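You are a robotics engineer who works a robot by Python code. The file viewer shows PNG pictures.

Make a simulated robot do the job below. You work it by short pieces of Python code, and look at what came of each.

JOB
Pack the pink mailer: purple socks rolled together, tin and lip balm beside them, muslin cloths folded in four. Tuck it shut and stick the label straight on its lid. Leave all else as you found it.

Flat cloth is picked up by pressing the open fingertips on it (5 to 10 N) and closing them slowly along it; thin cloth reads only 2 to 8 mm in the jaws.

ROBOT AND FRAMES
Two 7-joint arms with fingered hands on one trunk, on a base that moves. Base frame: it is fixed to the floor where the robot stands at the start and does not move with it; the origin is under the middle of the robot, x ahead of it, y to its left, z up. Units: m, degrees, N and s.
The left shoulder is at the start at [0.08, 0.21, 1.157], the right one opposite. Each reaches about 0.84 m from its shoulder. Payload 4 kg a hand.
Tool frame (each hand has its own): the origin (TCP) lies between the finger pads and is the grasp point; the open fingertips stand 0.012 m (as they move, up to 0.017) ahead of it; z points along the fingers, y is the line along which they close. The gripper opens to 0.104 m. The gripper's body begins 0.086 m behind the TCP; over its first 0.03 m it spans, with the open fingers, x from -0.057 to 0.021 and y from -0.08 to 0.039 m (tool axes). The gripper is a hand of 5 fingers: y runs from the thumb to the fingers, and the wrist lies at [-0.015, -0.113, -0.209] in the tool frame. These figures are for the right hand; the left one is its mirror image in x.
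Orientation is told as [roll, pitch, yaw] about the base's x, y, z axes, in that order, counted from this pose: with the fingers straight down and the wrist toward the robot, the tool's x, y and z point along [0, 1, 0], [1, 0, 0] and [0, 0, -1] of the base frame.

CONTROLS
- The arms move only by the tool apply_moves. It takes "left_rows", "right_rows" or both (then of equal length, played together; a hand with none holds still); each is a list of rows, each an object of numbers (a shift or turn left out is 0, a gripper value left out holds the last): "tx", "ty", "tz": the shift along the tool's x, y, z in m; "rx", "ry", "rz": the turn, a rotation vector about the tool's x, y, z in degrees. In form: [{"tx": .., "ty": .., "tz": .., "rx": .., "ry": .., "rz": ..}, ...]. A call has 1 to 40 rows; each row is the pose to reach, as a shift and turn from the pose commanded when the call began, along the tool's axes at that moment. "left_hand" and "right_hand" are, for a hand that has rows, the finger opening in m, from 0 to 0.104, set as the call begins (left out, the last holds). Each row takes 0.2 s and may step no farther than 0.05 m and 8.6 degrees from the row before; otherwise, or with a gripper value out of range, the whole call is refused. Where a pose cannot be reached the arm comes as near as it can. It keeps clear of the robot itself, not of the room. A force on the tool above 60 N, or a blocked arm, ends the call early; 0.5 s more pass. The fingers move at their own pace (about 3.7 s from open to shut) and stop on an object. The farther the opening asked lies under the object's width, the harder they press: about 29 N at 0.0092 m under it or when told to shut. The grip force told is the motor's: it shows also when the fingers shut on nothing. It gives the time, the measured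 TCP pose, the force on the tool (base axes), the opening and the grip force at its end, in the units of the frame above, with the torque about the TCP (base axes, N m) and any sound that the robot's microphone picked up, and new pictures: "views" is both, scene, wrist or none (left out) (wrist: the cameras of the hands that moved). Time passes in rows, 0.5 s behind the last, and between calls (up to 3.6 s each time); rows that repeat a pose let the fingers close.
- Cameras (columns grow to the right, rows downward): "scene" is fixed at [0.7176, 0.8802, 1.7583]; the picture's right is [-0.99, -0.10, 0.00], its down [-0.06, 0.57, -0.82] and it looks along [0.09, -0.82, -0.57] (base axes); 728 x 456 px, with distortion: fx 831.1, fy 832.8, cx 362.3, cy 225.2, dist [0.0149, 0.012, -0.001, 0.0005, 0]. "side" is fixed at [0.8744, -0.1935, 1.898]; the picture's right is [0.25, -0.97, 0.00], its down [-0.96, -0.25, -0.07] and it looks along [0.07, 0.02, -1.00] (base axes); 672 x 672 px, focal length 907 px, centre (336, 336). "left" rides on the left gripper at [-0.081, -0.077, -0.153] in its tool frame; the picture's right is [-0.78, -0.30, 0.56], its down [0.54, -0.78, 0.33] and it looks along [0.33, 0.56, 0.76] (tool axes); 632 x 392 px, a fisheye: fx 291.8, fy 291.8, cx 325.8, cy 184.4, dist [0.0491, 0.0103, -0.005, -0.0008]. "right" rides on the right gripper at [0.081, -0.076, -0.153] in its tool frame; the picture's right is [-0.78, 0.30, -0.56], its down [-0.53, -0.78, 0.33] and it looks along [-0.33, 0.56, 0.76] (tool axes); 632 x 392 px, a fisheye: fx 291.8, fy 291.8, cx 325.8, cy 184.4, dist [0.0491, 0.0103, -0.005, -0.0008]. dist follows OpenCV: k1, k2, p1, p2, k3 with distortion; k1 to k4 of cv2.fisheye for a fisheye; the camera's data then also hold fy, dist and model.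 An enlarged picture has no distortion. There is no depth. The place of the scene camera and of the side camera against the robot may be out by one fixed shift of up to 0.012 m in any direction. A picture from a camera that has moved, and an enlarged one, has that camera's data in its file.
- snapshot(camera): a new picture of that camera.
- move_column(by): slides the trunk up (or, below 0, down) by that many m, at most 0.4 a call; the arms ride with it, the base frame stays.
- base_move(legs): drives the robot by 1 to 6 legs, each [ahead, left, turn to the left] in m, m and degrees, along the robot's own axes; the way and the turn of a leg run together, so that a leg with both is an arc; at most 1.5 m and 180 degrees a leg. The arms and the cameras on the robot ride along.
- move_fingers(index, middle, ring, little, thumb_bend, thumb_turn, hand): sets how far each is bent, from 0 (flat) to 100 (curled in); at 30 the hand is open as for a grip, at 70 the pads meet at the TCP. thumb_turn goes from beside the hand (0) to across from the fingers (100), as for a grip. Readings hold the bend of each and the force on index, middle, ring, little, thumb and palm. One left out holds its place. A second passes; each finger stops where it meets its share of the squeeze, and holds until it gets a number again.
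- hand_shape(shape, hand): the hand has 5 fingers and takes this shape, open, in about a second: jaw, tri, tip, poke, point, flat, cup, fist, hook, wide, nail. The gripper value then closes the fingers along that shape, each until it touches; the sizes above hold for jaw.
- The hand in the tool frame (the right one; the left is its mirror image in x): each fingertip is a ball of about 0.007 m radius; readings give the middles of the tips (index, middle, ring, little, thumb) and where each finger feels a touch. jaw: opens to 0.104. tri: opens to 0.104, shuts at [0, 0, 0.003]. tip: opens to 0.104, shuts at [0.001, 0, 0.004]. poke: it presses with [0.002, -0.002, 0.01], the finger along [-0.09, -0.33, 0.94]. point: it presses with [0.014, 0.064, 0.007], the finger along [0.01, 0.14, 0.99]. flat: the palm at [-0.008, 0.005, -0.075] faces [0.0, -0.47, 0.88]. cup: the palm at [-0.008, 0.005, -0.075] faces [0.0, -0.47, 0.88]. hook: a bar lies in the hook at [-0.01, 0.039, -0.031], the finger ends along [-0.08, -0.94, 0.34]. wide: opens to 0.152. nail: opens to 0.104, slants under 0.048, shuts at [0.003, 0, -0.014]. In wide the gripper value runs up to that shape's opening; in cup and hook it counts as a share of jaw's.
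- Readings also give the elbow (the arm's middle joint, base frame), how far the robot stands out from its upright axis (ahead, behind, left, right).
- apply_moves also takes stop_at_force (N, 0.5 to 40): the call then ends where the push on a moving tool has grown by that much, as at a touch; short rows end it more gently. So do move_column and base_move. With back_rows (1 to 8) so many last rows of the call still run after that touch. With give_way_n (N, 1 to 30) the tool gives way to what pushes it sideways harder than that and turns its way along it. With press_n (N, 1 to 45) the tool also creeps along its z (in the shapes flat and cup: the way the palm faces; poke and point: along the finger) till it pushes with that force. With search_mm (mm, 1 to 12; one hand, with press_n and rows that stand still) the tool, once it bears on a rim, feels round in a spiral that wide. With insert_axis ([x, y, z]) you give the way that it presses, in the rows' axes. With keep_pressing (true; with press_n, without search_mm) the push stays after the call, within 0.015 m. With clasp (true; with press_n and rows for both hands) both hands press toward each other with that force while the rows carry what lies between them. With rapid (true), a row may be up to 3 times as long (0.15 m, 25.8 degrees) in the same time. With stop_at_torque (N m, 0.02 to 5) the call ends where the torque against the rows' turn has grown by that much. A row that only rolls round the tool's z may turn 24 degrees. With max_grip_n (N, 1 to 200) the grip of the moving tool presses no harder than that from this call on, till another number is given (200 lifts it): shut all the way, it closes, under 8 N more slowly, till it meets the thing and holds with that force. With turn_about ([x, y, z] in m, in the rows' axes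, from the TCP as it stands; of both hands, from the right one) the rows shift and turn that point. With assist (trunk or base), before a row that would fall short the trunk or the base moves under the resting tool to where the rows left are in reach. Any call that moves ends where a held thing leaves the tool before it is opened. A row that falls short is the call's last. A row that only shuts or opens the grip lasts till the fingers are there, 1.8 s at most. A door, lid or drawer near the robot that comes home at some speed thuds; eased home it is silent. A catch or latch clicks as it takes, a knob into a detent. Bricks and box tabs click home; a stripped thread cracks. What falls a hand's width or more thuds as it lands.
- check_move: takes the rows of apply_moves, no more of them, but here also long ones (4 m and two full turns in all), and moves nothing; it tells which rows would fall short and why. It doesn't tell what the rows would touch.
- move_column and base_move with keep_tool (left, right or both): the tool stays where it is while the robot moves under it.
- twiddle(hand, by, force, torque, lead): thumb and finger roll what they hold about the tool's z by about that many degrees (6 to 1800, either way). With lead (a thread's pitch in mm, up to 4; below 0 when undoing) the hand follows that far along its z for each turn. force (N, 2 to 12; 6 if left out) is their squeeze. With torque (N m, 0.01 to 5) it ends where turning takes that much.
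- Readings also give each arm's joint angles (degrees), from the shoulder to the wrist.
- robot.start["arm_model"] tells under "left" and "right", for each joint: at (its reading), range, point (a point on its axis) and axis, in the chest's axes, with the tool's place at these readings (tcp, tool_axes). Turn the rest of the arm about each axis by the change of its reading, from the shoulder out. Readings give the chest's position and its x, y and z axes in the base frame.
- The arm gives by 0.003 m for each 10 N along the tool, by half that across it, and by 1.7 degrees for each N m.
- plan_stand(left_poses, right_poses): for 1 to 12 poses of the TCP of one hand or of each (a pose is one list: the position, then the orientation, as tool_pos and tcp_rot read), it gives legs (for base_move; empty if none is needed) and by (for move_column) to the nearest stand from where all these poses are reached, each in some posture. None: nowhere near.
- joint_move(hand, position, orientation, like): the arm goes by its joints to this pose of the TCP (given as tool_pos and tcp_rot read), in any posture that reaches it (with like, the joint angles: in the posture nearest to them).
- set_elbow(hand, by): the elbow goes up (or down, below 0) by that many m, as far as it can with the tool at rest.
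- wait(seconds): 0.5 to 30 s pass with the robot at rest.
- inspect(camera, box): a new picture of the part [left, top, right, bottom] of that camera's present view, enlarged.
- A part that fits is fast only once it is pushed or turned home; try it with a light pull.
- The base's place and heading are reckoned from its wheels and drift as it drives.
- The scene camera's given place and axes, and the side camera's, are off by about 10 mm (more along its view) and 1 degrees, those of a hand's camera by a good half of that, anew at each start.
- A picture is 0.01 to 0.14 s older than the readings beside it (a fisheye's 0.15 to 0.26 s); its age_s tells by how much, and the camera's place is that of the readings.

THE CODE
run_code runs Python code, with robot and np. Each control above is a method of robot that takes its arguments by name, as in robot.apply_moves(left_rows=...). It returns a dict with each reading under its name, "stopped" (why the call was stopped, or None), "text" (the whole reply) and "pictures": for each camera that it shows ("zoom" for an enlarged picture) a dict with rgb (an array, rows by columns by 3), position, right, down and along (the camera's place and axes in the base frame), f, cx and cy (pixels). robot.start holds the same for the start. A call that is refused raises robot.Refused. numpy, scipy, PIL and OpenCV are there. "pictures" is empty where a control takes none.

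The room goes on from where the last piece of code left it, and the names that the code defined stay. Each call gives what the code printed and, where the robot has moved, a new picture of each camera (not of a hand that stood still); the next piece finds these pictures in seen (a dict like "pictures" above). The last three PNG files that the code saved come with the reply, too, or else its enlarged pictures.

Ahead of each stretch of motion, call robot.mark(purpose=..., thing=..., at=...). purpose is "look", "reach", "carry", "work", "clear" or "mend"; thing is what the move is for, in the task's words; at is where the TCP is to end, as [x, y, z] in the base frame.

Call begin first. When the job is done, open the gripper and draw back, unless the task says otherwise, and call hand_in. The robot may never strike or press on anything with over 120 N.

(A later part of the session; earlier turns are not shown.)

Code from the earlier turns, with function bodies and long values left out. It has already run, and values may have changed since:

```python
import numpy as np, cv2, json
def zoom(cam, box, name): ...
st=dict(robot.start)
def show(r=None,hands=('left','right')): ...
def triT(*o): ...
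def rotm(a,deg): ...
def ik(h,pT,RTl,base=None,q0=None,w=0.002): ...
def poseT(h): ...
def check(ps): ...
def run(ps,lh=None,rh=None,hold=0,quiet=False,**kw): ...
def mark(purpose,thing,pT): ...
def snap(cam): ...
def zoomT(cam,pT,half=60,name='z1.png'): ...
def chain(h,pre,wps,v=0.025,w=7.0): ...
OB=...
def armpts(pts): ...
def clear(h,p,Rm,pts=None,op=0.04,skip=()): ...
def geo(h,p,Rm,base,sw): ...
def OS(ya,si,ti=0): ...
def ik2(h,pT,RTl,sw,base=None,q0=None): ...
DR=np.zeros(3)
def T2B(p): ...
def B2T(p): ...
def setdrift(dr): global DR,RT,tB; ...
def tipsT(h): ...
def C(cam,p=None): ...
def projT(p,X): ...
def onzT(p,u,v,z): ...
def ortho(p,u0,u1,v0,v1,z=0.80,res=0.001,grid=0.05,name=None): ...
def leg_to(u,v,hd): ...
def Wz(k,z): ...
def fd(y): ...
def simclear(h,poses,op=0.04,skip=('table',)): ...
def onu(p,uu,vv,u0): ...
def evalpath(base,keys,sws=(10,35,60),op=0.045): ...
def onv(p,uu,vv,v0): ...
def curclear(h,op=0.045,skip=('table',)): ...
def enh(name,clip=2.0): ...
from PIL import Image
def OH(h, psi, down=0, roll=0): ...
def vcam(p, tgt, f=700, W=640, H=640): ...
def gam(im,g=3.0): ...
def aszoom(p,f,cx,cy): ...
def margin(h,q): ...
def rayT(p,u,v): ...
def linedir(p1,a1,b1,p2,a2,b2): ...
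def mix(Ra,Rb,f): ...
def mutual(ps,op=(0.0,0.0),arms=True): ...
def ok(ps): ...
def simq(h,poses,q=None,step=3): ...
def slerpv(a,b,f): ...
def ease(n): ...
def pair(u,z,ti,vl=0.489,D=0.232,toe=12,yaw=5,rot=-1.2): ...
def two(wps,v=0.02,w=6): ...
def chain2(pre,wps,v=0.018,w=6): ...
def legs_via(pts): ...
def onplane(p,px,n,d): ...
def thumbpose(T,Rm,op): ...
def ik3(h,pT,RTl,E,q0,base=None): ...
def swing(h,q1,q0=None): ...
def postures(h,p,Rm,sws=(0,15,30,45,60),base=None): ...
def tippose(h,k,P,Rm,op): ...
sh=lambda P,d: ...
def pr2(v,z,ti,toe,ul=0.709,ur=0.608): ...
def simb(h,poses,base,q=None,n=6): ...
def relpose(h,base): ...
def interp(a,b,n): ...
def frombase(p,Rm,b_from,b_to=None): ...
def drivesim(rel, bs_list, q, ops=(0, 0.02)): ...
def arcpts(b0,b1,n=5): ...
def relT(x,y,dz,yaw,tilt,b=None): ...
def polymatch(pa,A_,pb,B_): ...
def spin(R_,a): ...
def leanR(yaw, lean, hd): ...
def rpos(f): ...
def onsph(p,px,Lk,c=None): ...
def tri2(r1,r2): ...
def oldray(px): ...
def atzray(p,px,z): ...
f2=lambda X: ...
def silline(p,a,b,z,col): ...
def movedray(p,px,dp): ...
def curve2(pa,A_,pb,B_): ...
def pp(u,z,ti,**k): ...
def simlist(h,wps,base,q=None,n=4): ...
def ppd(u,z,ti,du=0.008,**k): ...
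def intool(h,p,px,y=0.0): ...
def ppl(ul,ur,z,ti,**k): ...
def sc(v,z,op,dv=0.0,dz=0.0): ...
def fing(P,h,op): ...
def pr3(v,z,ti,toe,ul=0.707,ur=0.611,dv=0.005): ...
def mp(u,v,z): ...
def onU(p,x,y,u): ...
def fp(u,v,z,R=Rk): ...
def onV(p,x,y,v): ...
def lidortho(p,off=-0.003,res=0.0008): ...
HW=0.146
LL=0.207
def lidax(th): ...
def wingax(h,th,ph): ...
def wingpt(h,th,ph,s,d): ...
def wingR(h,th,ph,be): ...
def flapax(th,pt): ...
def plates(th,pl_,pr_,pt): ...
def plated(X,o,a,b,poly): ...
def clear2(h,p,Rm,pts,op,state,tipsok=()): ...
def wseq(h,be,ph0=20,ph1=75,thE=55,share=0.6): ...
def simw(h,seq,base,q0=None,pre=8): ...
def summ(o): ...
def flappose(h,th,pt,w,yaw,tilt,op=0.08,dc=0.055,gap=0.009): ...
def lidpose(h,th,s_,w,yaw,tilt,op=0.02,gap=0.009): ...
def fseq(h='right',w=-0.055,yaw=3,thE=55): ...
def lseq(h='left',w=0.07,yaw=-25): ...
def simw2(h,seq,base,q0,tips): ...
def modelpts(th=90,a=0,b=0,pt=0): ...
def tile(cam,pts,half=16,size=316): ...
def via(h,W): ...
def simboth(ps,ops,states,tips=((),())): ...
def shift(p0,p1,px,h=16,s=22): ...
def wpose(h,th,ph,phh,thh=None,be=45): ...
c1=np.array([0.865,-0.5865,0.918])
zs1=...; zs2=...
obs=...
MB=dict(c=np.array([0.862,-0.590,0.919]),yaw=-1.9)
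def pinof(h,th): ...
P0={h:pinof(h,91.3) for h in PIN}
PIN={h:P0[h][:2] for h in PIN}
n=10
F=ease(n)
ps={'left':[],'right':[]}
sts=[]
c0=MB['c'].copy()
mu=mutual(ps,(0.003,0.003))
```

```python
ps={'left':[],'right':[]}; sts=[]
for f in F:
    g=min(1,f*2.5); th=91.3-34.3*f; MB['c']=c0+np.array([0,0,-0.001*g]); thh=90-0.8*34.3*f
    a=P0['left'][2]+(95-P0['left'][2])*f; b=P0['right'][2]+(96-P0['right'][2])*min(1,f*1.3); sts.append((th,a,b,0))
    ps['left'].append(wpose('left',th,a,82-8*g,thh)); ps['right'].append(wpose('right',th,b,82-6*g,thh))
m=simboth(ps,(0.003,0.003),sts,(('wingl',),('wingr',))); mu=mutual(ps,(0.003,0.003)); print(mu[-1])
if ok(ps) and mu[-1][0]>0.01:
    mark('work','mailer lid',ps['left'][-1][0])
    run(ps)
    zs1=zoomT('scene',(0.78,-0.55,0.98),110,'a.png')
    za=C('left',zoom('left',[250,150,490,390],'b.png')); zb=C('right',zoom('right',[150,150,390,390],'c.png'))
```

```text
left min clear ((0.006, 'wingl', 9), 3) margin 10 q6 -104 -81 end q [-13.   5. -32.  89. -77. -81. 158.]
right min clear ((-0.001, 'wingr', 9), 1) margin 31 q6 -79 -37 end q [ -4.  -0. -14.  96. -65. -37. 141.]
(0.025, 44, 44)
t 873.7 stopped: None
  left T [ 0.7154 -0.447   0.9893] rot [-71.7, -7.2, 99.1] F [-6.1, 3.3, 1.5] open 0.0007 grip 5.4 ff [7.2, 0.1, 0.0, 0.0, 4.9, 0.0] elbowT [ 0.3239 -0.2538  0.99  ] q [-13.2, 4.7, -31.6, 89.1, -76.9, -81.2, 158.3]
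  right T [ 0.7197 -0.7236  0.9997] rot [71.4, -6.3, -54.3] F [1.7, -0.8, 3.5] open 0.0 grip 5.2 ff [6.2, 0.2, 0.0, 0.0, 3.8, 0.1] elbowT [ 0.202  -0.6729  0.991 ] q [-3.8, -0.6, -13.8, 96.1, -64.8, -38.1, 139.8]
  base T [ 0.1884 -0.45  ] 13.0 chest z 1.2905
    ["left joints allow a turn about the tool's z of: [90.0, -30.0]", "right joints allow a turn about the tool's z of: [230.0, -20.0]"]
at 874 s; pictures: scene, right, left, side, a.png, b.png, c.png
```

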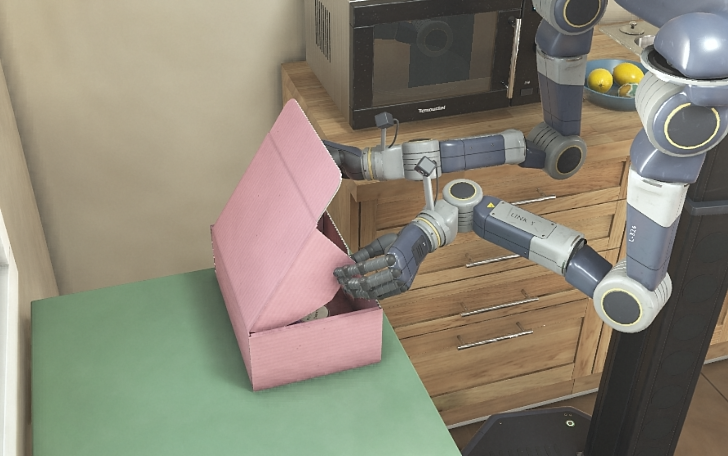

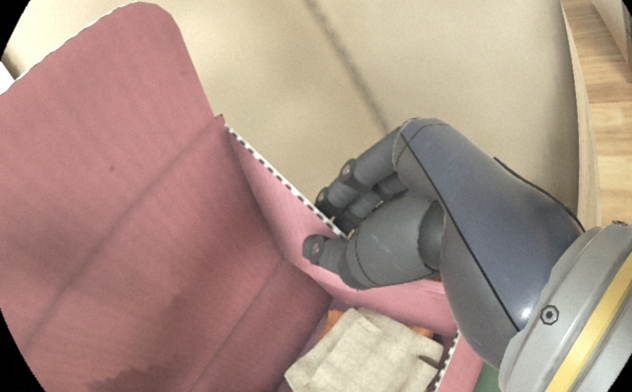

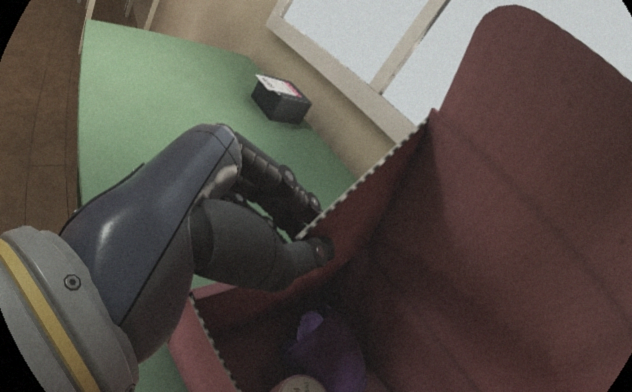

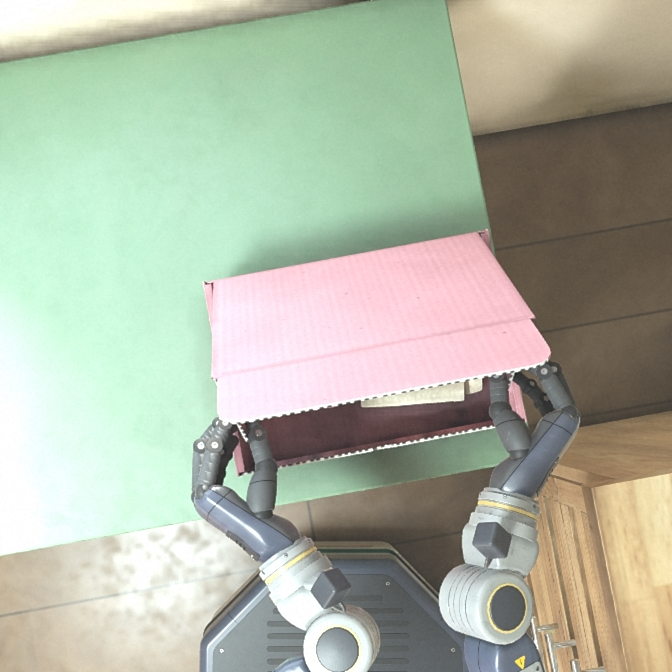

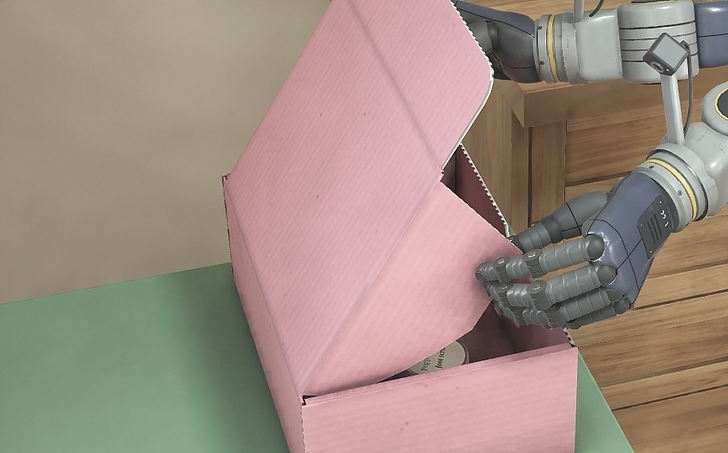

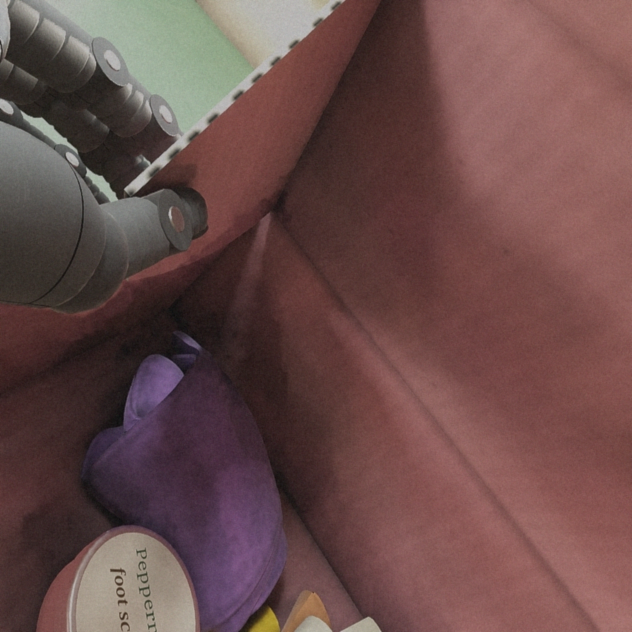

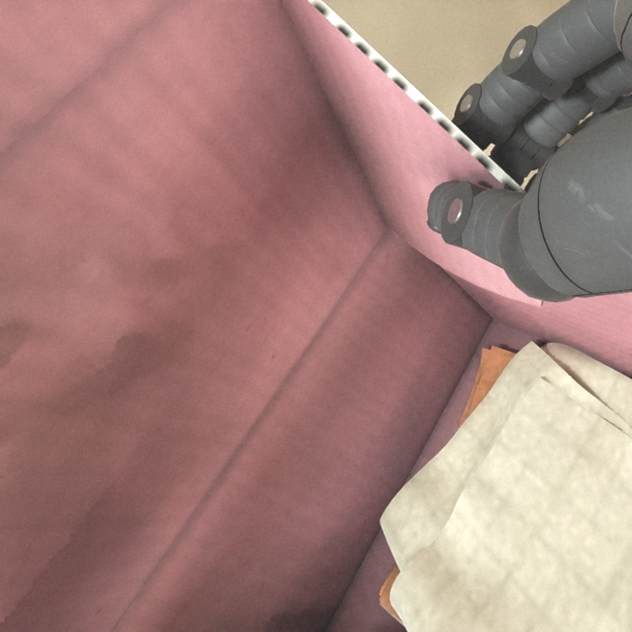

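```python
zs1=C('side',zoom('side',[410,215,610,415],'a.png')); zs2=C('side',zoom('side',[150,275,360,485],'b.png')); zc=zoomT('scene',(0.76,-0.55,1.04),100,'c.png')
MB['c']=c0+np.array([0,0,-0.001]); print({h:pinof(h,57) for h in PIN})
es,en,ew=lidax(57)
for nm,p in dict(hR=MB['c']-ew*HW,hL=MB['c']+ew*HW,cR=MB['c']-ew*HW+es*LL,cL=MB['c']+ew*HW+es*LL).items(): print(nm,p.round(4),projT(zs1,p).round(0),projT(zs2,p).round(0),projT(zc,p).round(0))
```

```text
{'left': (0.14218532124478864, 0.08839349075399687, 95.17057969771574), 'right': (0.14357778154857886, 0.07150390109106432, 96.22138241459238)}
hR [ 0.8572 -0.7359  0.918 ] [[232.  64.]] [[1053. -131.]] [[189. 254.]]
hL [ 0.8668 -0.4441  0.918 ] [[-654.  203.]] [[209.   1.]] [[259. 493.]]
cR [ 0.7445 -0.7322  1.0916] [[410. 356.]] [[1223.  147.]] [[318.  39.]]
cL [ 0.7542 -0.4403  1.0916] [[-674.  528.]] [[190. 311.]] [[417. 252.]]
at 874 s; pictures: a.png, b.png, c.png
```

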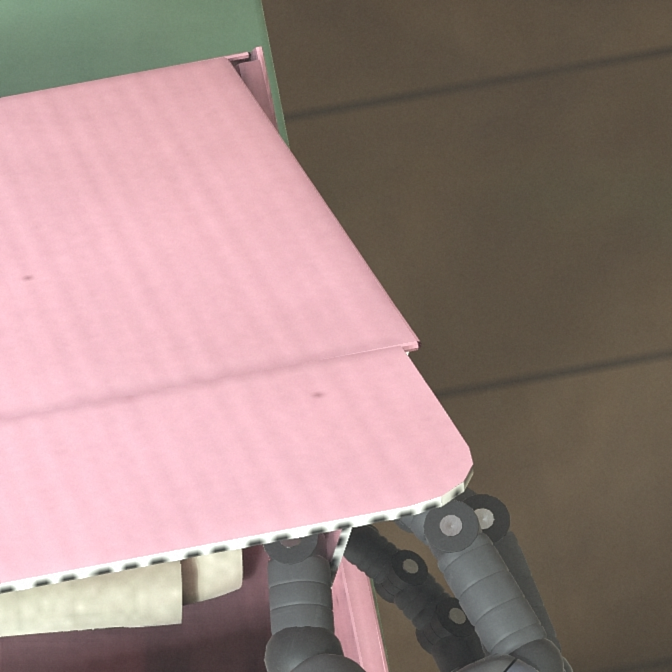

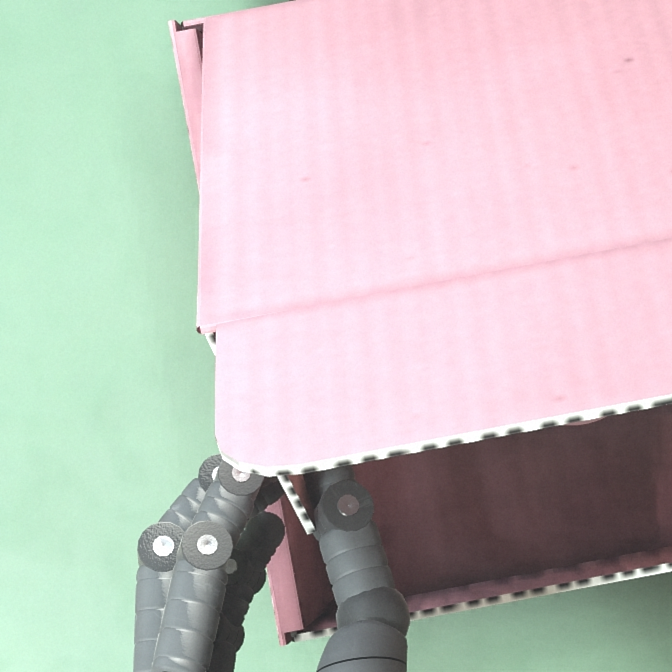

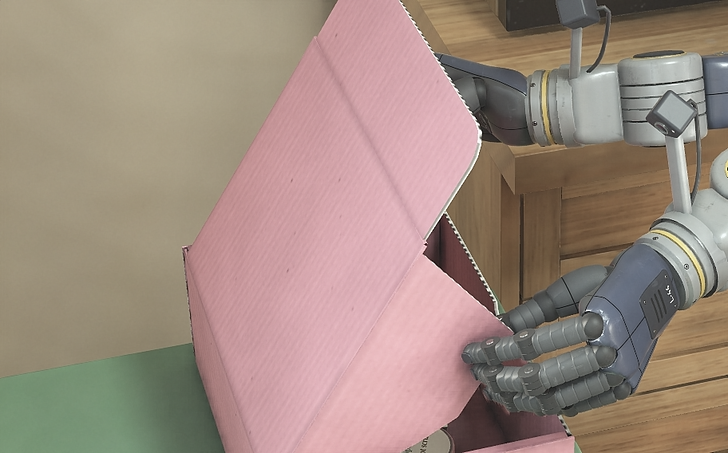

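```python
TH_=57; WF=-0.03; YF=14
def fpz(th,pt,ti,gap=0.009,dc=0.055): return flappose('right',th,pt,WF,YF,ti,op=0.08,dc=dc,gap=gap)
p0,R0_=poseT('right'); D_=fpz(TH_,0,30,gap=0.019)
pre=[(p0,R0_),(p0,R0_)]
wps=[(p0-R0_[:,2]*0.05+[0,-0.004,0],R0_),((0.615,-0.725,1.09),mix(R0_,D_[1],0.45)),(D_[0]+[-0.04,-0.02,0.078],mix(R0_,D_[1],0.9)),(D_[0]+[-0.014,0,0.045],D_[1]),D_]
seq=chain('right',pre,wps,v=0.018,w=6.5); print(len(seq),D_[0])
ps={'right':seq}; S1=(TH_,95,92,0)
q=np.array(st['right_joint angles'])
for i,(p,Rm) in enumerate(seq):
    op=min(0.08,0.0056*(i+1)); q,e,er,pts=ik('right',p,Rm,q0=q); print(i,p.round(3),q.round(0).astype(int),clear2('right',p,Rm,pts,op,S1))
print(min(mutual(ps,(0.003,0.08))),ok(ps))
```

```text
26 [ 0.6902 -0.6154  1.128 ]
0 [ 0.72  -0.724  1.   ] [ -4   0 -14  96 -65 -38 140] (-0.008, 'wingr', 0)
1 [ 0.72  -0.724  1.   ] [ -4   0 -14  96 -65 -38 140] (-0.005, 'wingr', 0)
2 [ 0.703 -0.727  1.005] [ -3  -3 -13  99 -63 -37 138] (0.002, 'wingr', 0)
3 [ 0.687 -0.731  1.011] [ -3  -7 -12 103 -62 -36 136] (0.003, 'wingr', 4)
4 [ 0.672 -0.734  1.017] [ -3 -10 -11 107 -61 -35 133] (0.012, 'wingr', 4)
5 [ 0.663 -0.733  1.028] [ -3 -12  -8 110 -55 -31 122] (0.026, 'wingr', 4)
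6 [ 0.655 -0.732  1.039] [ -6 -14  -3 114 -46 -27 108] (0.039, 'wingr', 0)
7 [ 0.646 -0.73   1.05 ] [-11 -15   4 117 -35 -26  93] (0.05, 'wingr', 1)
8 [ 0.637 -0.729  1.061] [-18 -16  12 121 -23 -26  79] (0.061, 'wingr', 1)
9 [ 0.629 -0.727  1.072] [-26 -18  22 124 -11 -27  65] (0.072, 'flap', 0)
10 [ 0.62  -0.726  1.083] [-33 -19  31 127   0 -30  53] (0.068, 'flap', 0)
11 [ 0.617 -0.721  1.095] [-39 -19  38 129   8 -34  42] (0.059, 'flap', 0)
12 [ 0.621 -0.71   1.109] [-43 -14  43 131  13 -40  33] (0.044, 'flap', 0)
13 [ 0.625 -0.7    1.122] [-44  -8  46 132  16 -48  23] (0.032, 'flap', 0)
14 [ 0.629 -0.689  1.136] [-43   0  47 133  18 -57  13] (0.027, 'flap', 0)
15 [ 0.633 -0.679  1.15 ] [-42   8  45 133  18 -65   5] (0.024, 'flap', 1)
16 [ 0.637 -0.669  1.163] [-39  16  43 133  16 -73  -1] (0.028, 'flap', 2)
17 [ 0.641 -0.658  1.177] [-37  23  39 132  13 -81  -6] (0.036, 'flap', 2)
18 [ 0.645 -0.648  1.19 ] [-35  29  36 131  10 -87 -10] (0.047, 'flap', 1)
19 [ 0.65  -0.637  1.204] [-34  35  32 129   8 -93 -14] (0.059, 'flap', 1)
20 [ 0.658 -0.629  1.196] [-34  35  30 126   8 -92 -16] (0.05, 'flap', 1)
21 [ 0.668 -0.622  1.183] [-34  35  29 124   8 -90 -19] (0.037, 'flap', 1)
22 [ 0.677 -0.615  1.17 ] [-34  33  28 121   8 -88 -21] (0.025, 'flap', 0)
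23 [ 0.682 -0.615  1.153] [-35  30  29 120   9 -84 -21] (0.013, 'flap', 0)
24 [ 0.688 -0.615  1.136] [-35  27  30 118  11 -80 -21] (0.007, 'flap', 0)
25 [ 0.69  -0.615  1.128] [-36  26  30 118  11 -78 -21] (0.005, 'flap', 0)
(0.024, 44, 44) True
at 874 s; pictures: scene, side
```

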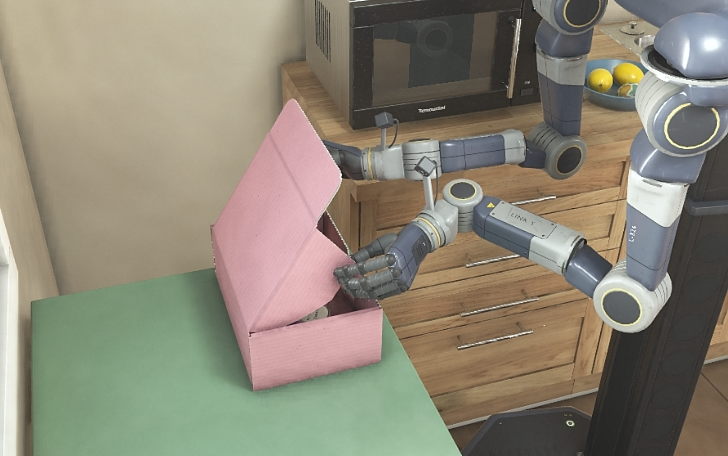

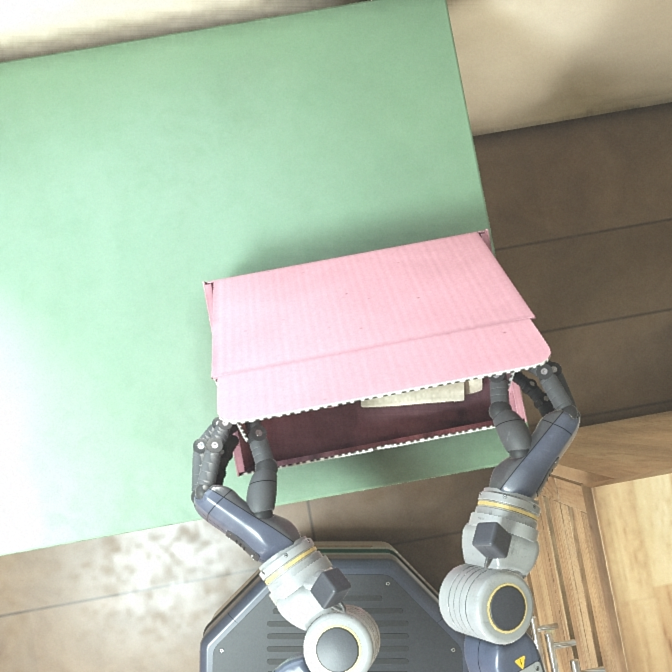

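```python
wps=[(p0-R0_[:,2]*0.05+[0,-0.004,0],R0_),((0.615,-0.725,1.09),mix(R0_,D_[1],0.45)),(D_[0]+[-0.052,-0.028,0.056],mix(R0_,D_[1],0.9)),(D_[0]+[-0.018,-0.004,0.046],D_[1]),D_]
seq=chain('right',pre,wps,v=0.018,w=6.5); ps={'right':seq}
q=np.array(st['right_joint angles']); cl=[]
for i,(p,Rm) in enumerate(seq):
    q,e,er,pts=ik('right',p,Rm,q0=q); cl.append(clear2('right',p,Rm,pts,min(0.08,0.0056*(i+1)),S1)[0])
print(cl)
if ok(ps) and min(cl[5:-3])>0.012:
    mark('reach','mailer tuck flap',D_[0])
    run(ps,rh=0.08); show()
    zb=C('right',zoom('right',[150,100,430,380],'b.png')); zc=zoomT('scene',(0.74,-0.55,1.06),100,'c.png')
```

```text
[-0.008, -0.005, 0.002, 0.003, 0.012, 0.025, 0.038, 0.048, 0.059, 0.07, 0.068, 0.062, 0.047, 0.036, 0.03, 0.027, 0.028, 0.034, 0.042, 0.036, 0.03, 0.022, 0.011, 0.007, 0.005]
t 880.6 stopped: None
  right T [ 0.6908 -0.6125  1.1262] rot [-0.1, -30.0, 39.6] F [0.5, 0.0, 1.6] open 0.0805 grip 0.0 ff [0.1, 0.1, 0.0, 0.1, 0.0, 0.0] elbowT [ 0.325 -0.609  1.014] q [-38.7, 26.1, 32.9, 118.2, 10.6, -77.6, -22.3]
  base T [ 0.1884 -0.45  ] 13.0 chest z 1.2905
   off target right 0.0035 0.4
    ["right joints allow a turn about the tool's z of: [220.0, -220.0]"]
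t 880.6 stopped: None
  left T [ 0.7161 -0.4468  0.9887] rot [-71.5, -7.1, 99.0] F [-5.3, 3.4, 0.7] open 0.0 grip 5.1 ff [6.8, 0.2, 0.0, 0.1, 4.8, 0.1] elbowT [ 0.3248 -0.2542  0.99  ] q [-13.2, 4.8, -31.7, 89.1, -76.8, -81.2, 158.2]
  right T [ 0.6908 -0.6125  1.1262] rot [-0.1, -30.0, 39.6] F [0.5, 0.0, 1.6] open 0.0805 grip 0.0 ff [0.1, 0.1, 0.0, 0.1, 0.0, 0.0] elbowT [ 0.325 -0.609  1.014] q [-38.7, 26.1, 32.9, 118.2, 10.6, -77.6, -22.3]
  base T [ 0.1884 -0.45  ] 13.0 chest z 1.2905
at 881 s; pictures: scene, right, side, b.png, c.png
```

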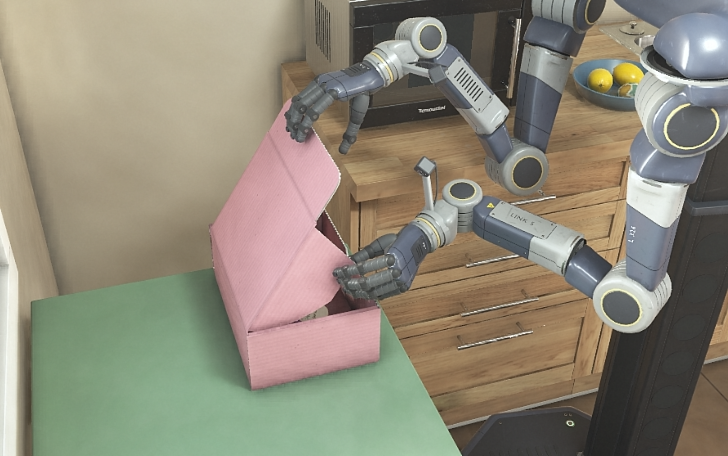

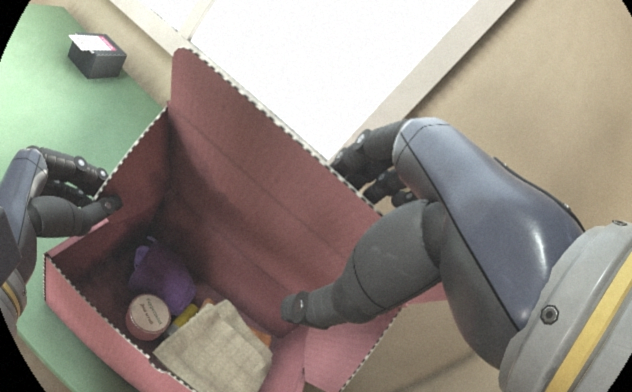

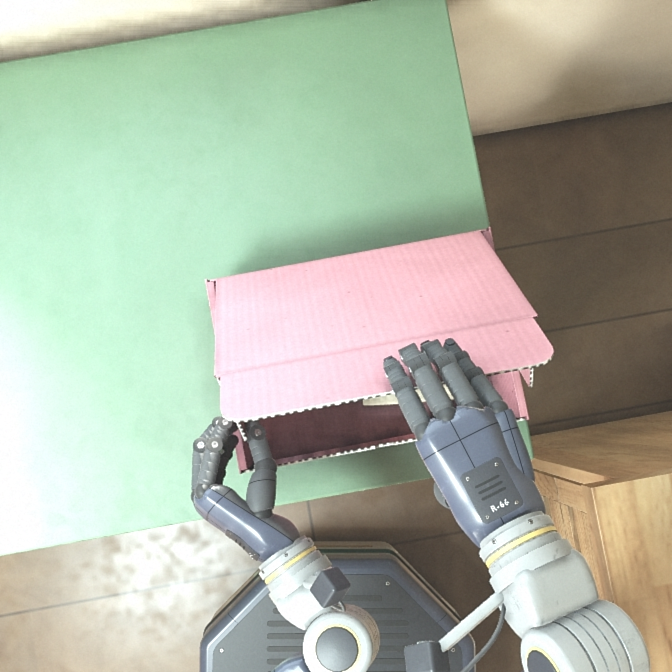

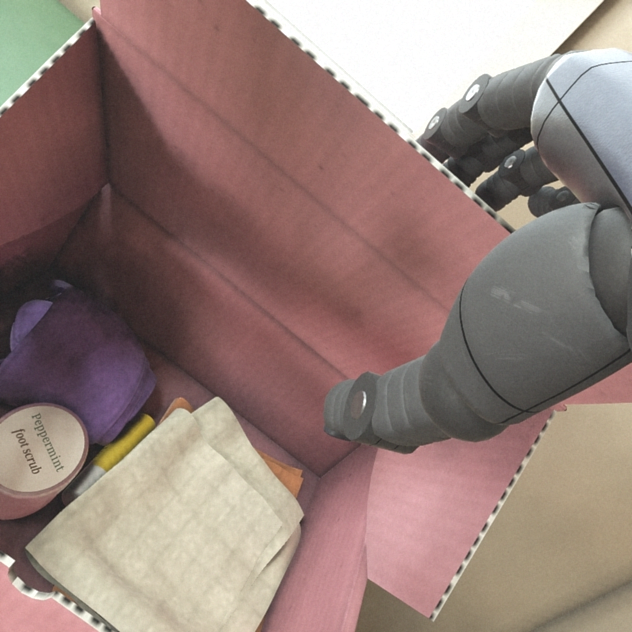

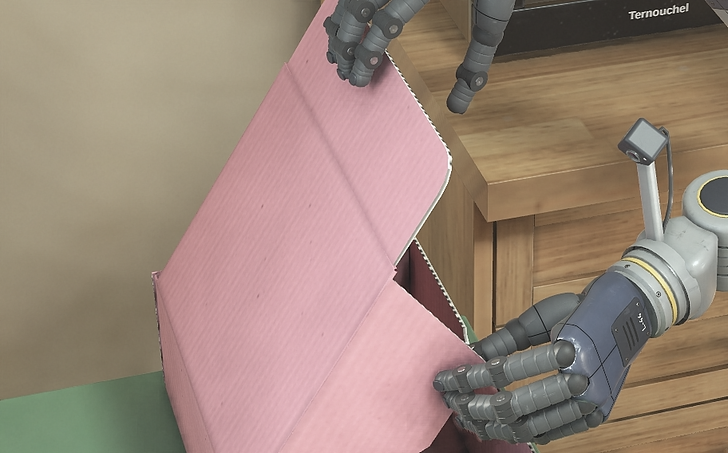

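```python
MB['c']=c0+np.array([0.002,-0.003,-0.001])
n=13; F=ease(n); seq=[]; sts=[]
for f in F:
    pt=-6+116*f; seq.append(flappose('right',TH_,pt,WF-0.012*f,YF,30+6*f,op=0.08,dc=0.055,gap=0.011)); sts.append((TH_,95,90,max(pt,0)))
ps={'right':seq}
m=simboth(ps,(0.003,0.08),sts,((),('flap',))); mu=mutual(ps,(0.003,0.08)); print(mu)
print([clear2('left',*poseT('left'),None,0.003,s_,('wingl',)) for s_ in sts[-3:]])
print(check(ps))
```

```text
right min clear ((0.013, 'flap', 5), 0) margin 23 q6 -77 -45 end q [-42.  -2.  36. 116.  28. -45. -25.]
[(0.075, 44, 27), (0.085, 44, 28), (0.087, 14, 14), (0.085, 14, 14), (0.083, 14, 14), (0.081, 14, 14), (0.075, 44, 14), (0.066, 44, 14), (0.057, 44, 14), (0.049, 44, 14), (0.041, 44, 14), (0.035, 44, 14), (0.032, 44, 14)]
[(0.006, 'wingl', 9), (0.006, 'wingl', 9), (0.006, 'wingl', 9)]
every row is in reach
right fingertips at the last pose, as now bent (base frame): [[0.907, -0.281, 1.055], [0.918, -0.293, 1.055], [0.927, -0.308, 1.058], [0.931, -0.324, 1.071], [0.851, -0.334, 0.999]]
at 881 s; pictures: scene, side
```

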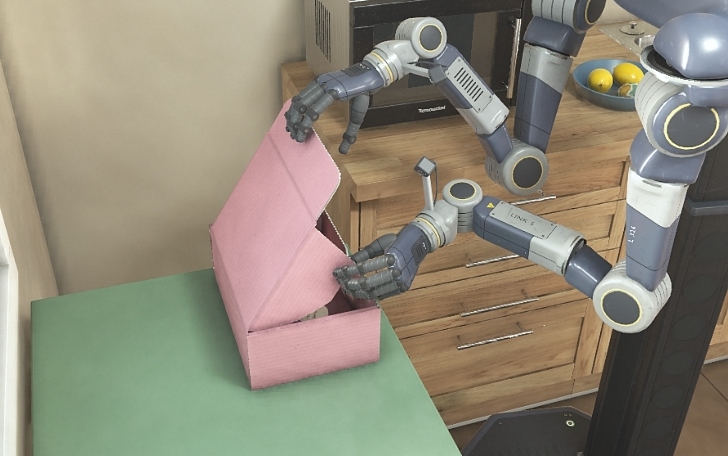

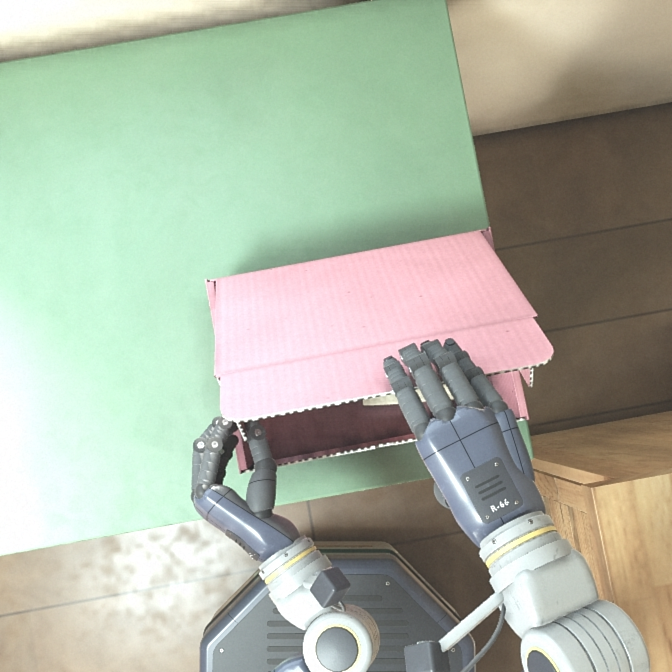

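```python
mark('work','mailer tuck flap',seq[-1][0])
run({'right':seq[:7]}); show(hands=['left'])
```

```text
t 882.5 stopped: None
  right T [ 0.6522 -0.6237  1.0835] rot [0.0, -33.8, 39.1] F [1.2, 1.7, 5.1] open 0.0815 grip 0.1 ff [4.3, 0.1, 0.0, 0.0, 0.1, 0.0] elbowT [ 0.2317 -0.6546  0.991 ] q [-41.3, 5.7, 35.3, 124.4, 19.9, -61.8, -19.7]
  base T [ 0.1884 -0.45  ] 13.0 chest z 1.2906
   off target right 0.0032 0.6
    ["right joints allow a turn about the tool's z of: [250.0, -240.0]"]
t 882.5 stopped: None
  left T [ 0.7164 -0.4481  0.9875] rot [-71.4, -7.2, 98.8] F [-4.5, 0.9, -2.9] open 0.0 grip 2.7 ff [2.3, 0.1, 0.0, 0.0, 3.1, 0.1] elbowT [ 0.3248 -0.2542  0.99  ] q [-13.2, 4.8, -31.7, 88.9, -76.7, -81.1, 158.2]
  base T [ 0.1884 -0.45  ] 13.0 chest z 1.2906
at 883 s; pictures: scene, right, side
```

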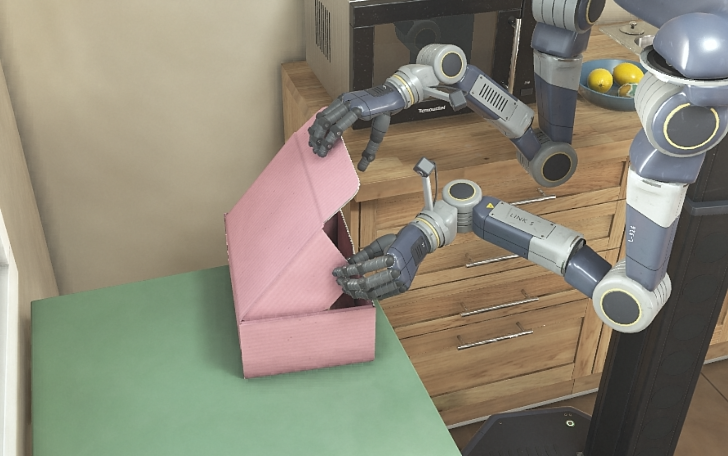

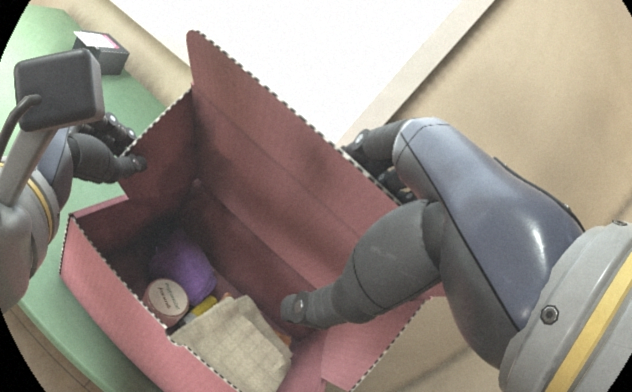

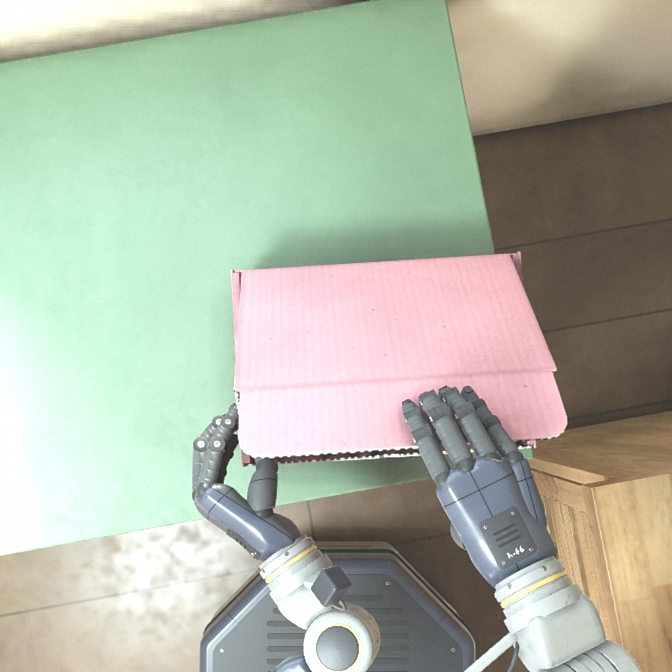

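```python
zs1=C('side',zoom('side',[400,240,630,470],'a.png')); zs2=C('side',zoom('side',[150,250,380,480],'b.png')); zc=zoomT('scene',(0.76,-0.55,0.95),150,'c.png')
```

```text
at 883 s; pictures: a.png, b.png, c.png
```

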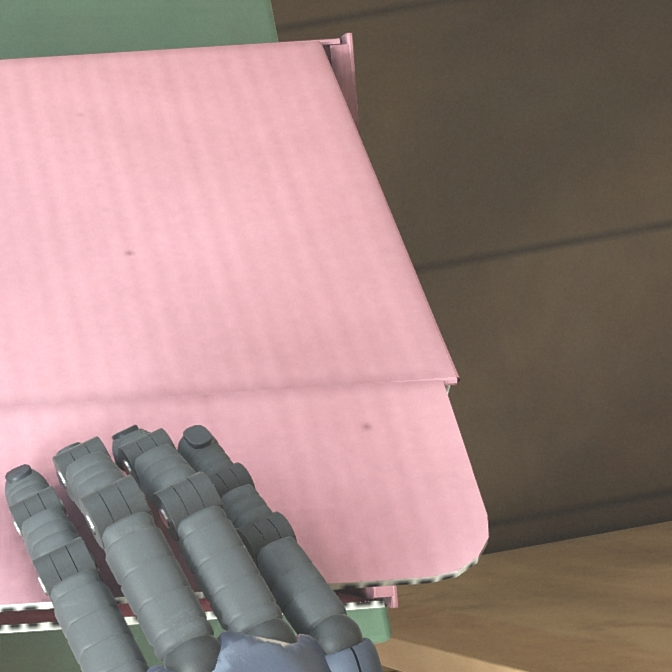

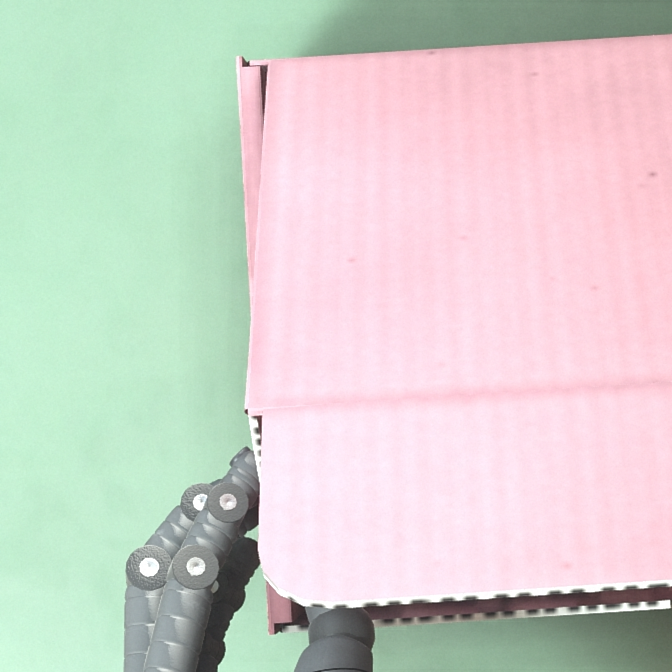

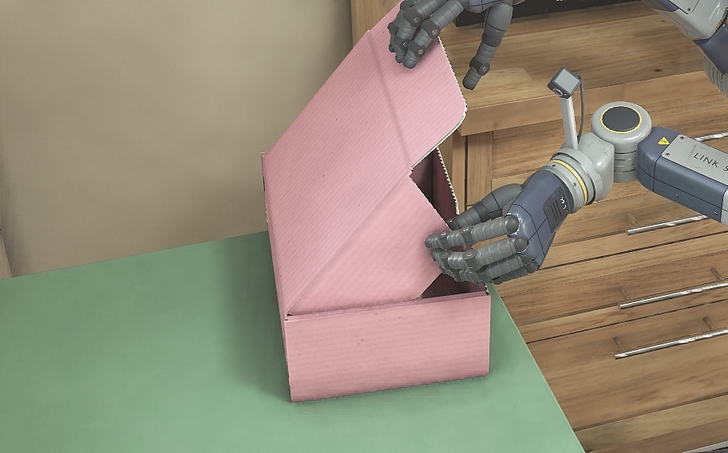

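```python
Q={}
for nm,a,b in [('BL top',(zs2,240,58),(zc,285,321)),('FL top',(zs2,271,632),(zc,490,294)),('BR top',(zs1,351,35),(zc,262,154)),('cL',(zs2,249,413),(zc,411,171)),('cR',(zs1,457,380),(zc,366,32))]:
    Q[nm],e=triT(a,b); print(nm,Q[nm].round(4),e)
print('FR top',onzT(zs1,398,607,0.921).round(4))
print('bottom BL',onzT(zc,291,402,0.80).round(4),'bottom FL',onzT(zc,489,375,0.80).round(4))
print('flap L',triT((zs2,262,575),(zc,465,113)))
print('index',tipsT('right')[0].round(4))
```

```text
BL top [ 0.8687 -0.4634  0.9203] [0.0003, 0.0003]
FL top [ 0.658  -0.4359  0.9208] [0.0004, 0.0004]
BR top [ 0.8285 -0.7761  0.9164] [0.0008, 0.0008]
cL [ 0.7337 -0.4586  1.0782] [0.0002, 0.0002]
cR [ 0.6978 -0.7487  1.0756] [0.0008, 0.0008]
FR top [ 0.6177 -0.7487  0.921 ]
bottom BL [ 0.8693 -0.4702  0.8   ] bottom FL [ 0.6545 -0.4407  0.8   ]
flap L (array([ 0.6824, -0.4584,  1.1341]), [0.0031, 0.0031])
index [ 0.6918 -0.6077  1.1062]
at 883 s; pictures: none, as the robot has not moved
```

```python
DRold=DR.copy(); setdrift(DR+np.array([0.0072,-0.001,-1.15])); show()
psd=snap('side'); zs1=C('side',zoom('side',[380,350,520,490],'a.png')); zs2=C('side',zoom('side',[170,370,310,510],'b.png'))
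for z,h,nm in((zs1,'right','a.png'),(zs2,'left','b.png')):
    im=np.ascontiguousarray(z['rgb']).copy()
    for t in tipsT(h):
        x,y=projT(z,t)[0]; cv2.drawMarker(im,(int(round(x)),int(round(y))),(0,0,255),cv2.MARKER_CROSS,16,2)
    Image.fromarray(im).save(nm)
d=Q['BL top']-Q['BR top']; yw=np.degrees(np.arctan2(-d[0],d[1])); hc=(Q['BL top']+Q['BR top'])/2
MB=dict(c=np.array([hc[0],hc[1],0.919])+rotm([0,0,1],yw)@np.array([-0.003,0,0]),yaw=yw); print(MB)
cc=(Q['cL']+Q['cR'])/2-MB['c']; TH_=float(np.degrees(np.arctan2(cc[2],np.hypot(*cc[:2])))); print('theta',TH_,np.linalg.norm(cc),'pinch',pinof('left',TH_))
def setwalls():
    global BX
    Rz=rotm([0,0,1],MB['yaw']); BX={k:MB['c']+Rz@np.array(v_) for k,v_ in dict(FL=(-0.209,0.158,0.002),FR=(-0.209,-0.158,0.002),BL=(0.003,0.158,0.002),BR=(0.003,-0.158,0.002)).items()}
setwalls(); print({k:v_.round(3) for k,v_ in BX.items()})
for k in('wallF','wallL','wallR'): OB.pop(k,None)
_plates=plates
def plates(th,pl_,pr_,pt):
    out=_plates(th,pl_,pr_,pt); Rz=rotm([0,0,1],MB['yaw']); eu,ew=Rz[:,0],Rz[:,1]; dn=np.array([0,0,-1.]); c=MB['c']+[0,0,0.002]
    rect=lambda a,b:np.array([(a,0),(b,0),(b,0.12),(a,0.12)])
    out['wallF']=(c-eu*0.2085,ew,dn,rect(-0.158,0.158)); out['wallB']=(c,ew,dn,rect(-0.158,0.158))
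    for nm,w in(('wallL',0.156),('wallLi',0.149),('wallR',-0.156),('wallRi',-0.149)): out[nm]=(c+ew*w,eu,dn,rect(-0.209,0.003))
    return out
print([(pt,clear2('left',*poseT('left'),None,0.003,(TH_,88,90,pt),('wingl',))) for pt in (50,70,90,110,120)])
```

```text
t 882.5 stopped: None
  left T [ 0.7102 -0.4479  0.9875] rot [-71.4, -7.2, 98.8] F [-4.5, 0.9, -2.9] open 0.0 grip 2.7 ff [2.3, 0.1, 0.0, 0.0, 3.1, 0.1] elbowT [ 0.3147 -0.2619  0.99  ] q [-13.2, 4.8, -31.7, 88.9, -76.7, -81.1, 158.2]
  right T [ 0.6494 -0.6247  1.0835] rot [0.0, -33.8, 39.1] F [1.2, 1.7, 5.1] open 0.0815 grip 0.1 ff [4.3, 0.1, 0.0, 0.0, 0.1, 0.0] elbowT [ 0.2297 -0.6641  0.991 ] q [-41.3, 5.7, 35.3, 124.4, 19.9, -61.8, -19.7]
  base T [ 0.1823 -0.4604] 13.0 chest z 1.2906
{'c': array([ 0.8456, -0.6194,  0.919 ]), 'yaw': np.float64(-7.319702449250044)}
theta 50.35363601299616 0.2050744010610751 pinch (0.15240164760484587, 0.07686479107029928, 84.89511217860519)
{'FL': array([ 0.658, -0.436,  0.921]), 'FR': array([ 0.618, -0.749,  0.921]), 'BL': array([ 0.869, -0.463,  0.921]), 'BR': array([ 0.828, -0.776,  0.921])}
[(50, (0.009, 'wingl', 9)), (70, (0.009, 'wingl', 9)), (90, (0.009, 'wingl', 9)), (110, (0.009, 'wingl', 9)), (120, (0.009, 'wingl', 9))]
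at 883 s; pictures: a.png, b.png
```

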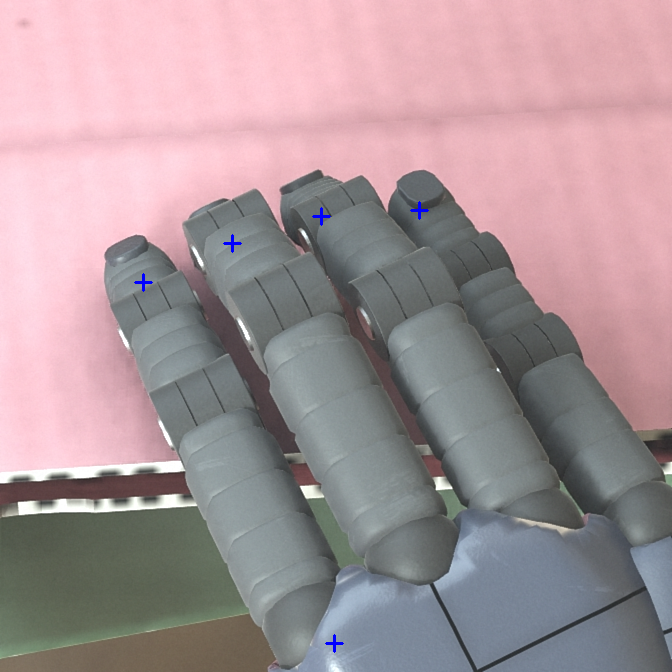

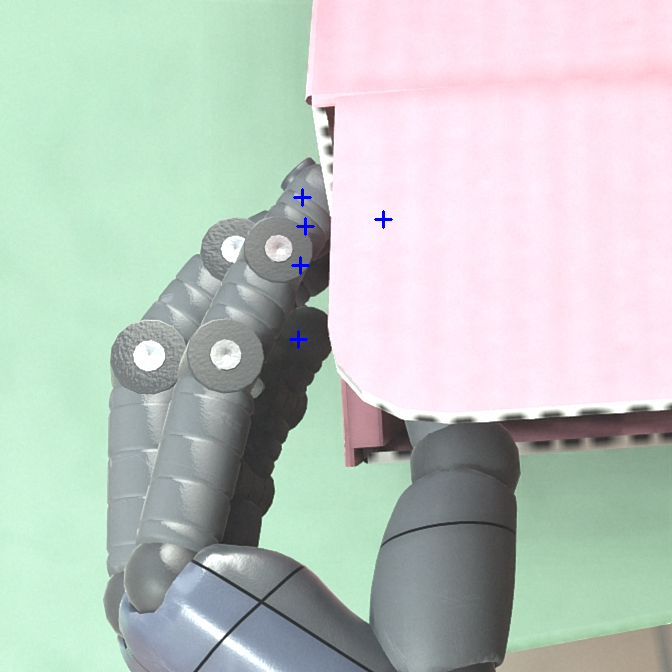

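```python
import inspect as _i, linecache
print(MB, TH_)
for c in ('scene','side','left','right'): snap(c)
```

```text
{'c': array([ 0.8456, -0.6194,  0.919 ]), 'yaw': np.float64(-7.319702449250044)} 50.35363601299616
at 883 s; pictures: none, as the robot has not moved
```

```python
sc=snap('scene'); sd=snap('side'); lf=snap('left'); rt=snap('right')
Image.fromarray(sc['rgb']).resize((1456,912),Image.LANCZOS).save('a.png')
Image.fromarray(sd['rgb']).resize((1008,1008),Image.LANCZOS).save('b.png')
Image.fromarray(np.hstack([lf['rgb'],gam(rt['rgb'],1.6)])).save('c.png')
show()
```

```text
t 882.5 stopped: None
  left T [ 0.7102 -0.4479  0.9875] rot [-71.4, -7.2, 98.8] F [-4.5, 0.9, -2.9] open 0.0 grip 2.7 ff [2.3, 0.1, 0.0, 0.0, 3.1, 0.1] elbowT [ 0.3147 -0.2619  0.99  ] q [-13.2, 4.8, -31.7, 88.9, -76.7, -81.1, 158.2]
  right T [ 0.6494 -0.6247  1.0835] rot [0.0, -33.8, 39.1] F [1.2, 1.7, 5.1] open 0.0815 grip 0.1 ff [4.3, 0.1, 0.0, 0.0, 0.1, 0.0] elbowT [ 0.2297 -0.6641  0.991 ] q [-41.3, 5.7, 35.3, 124.4, 19.9, -61.8, -19.7]
  base T [ 0.1823 -0.4604] 13.0 chest z 1.2906
at 883 s; pictures: a.png, b.png, c.png
```

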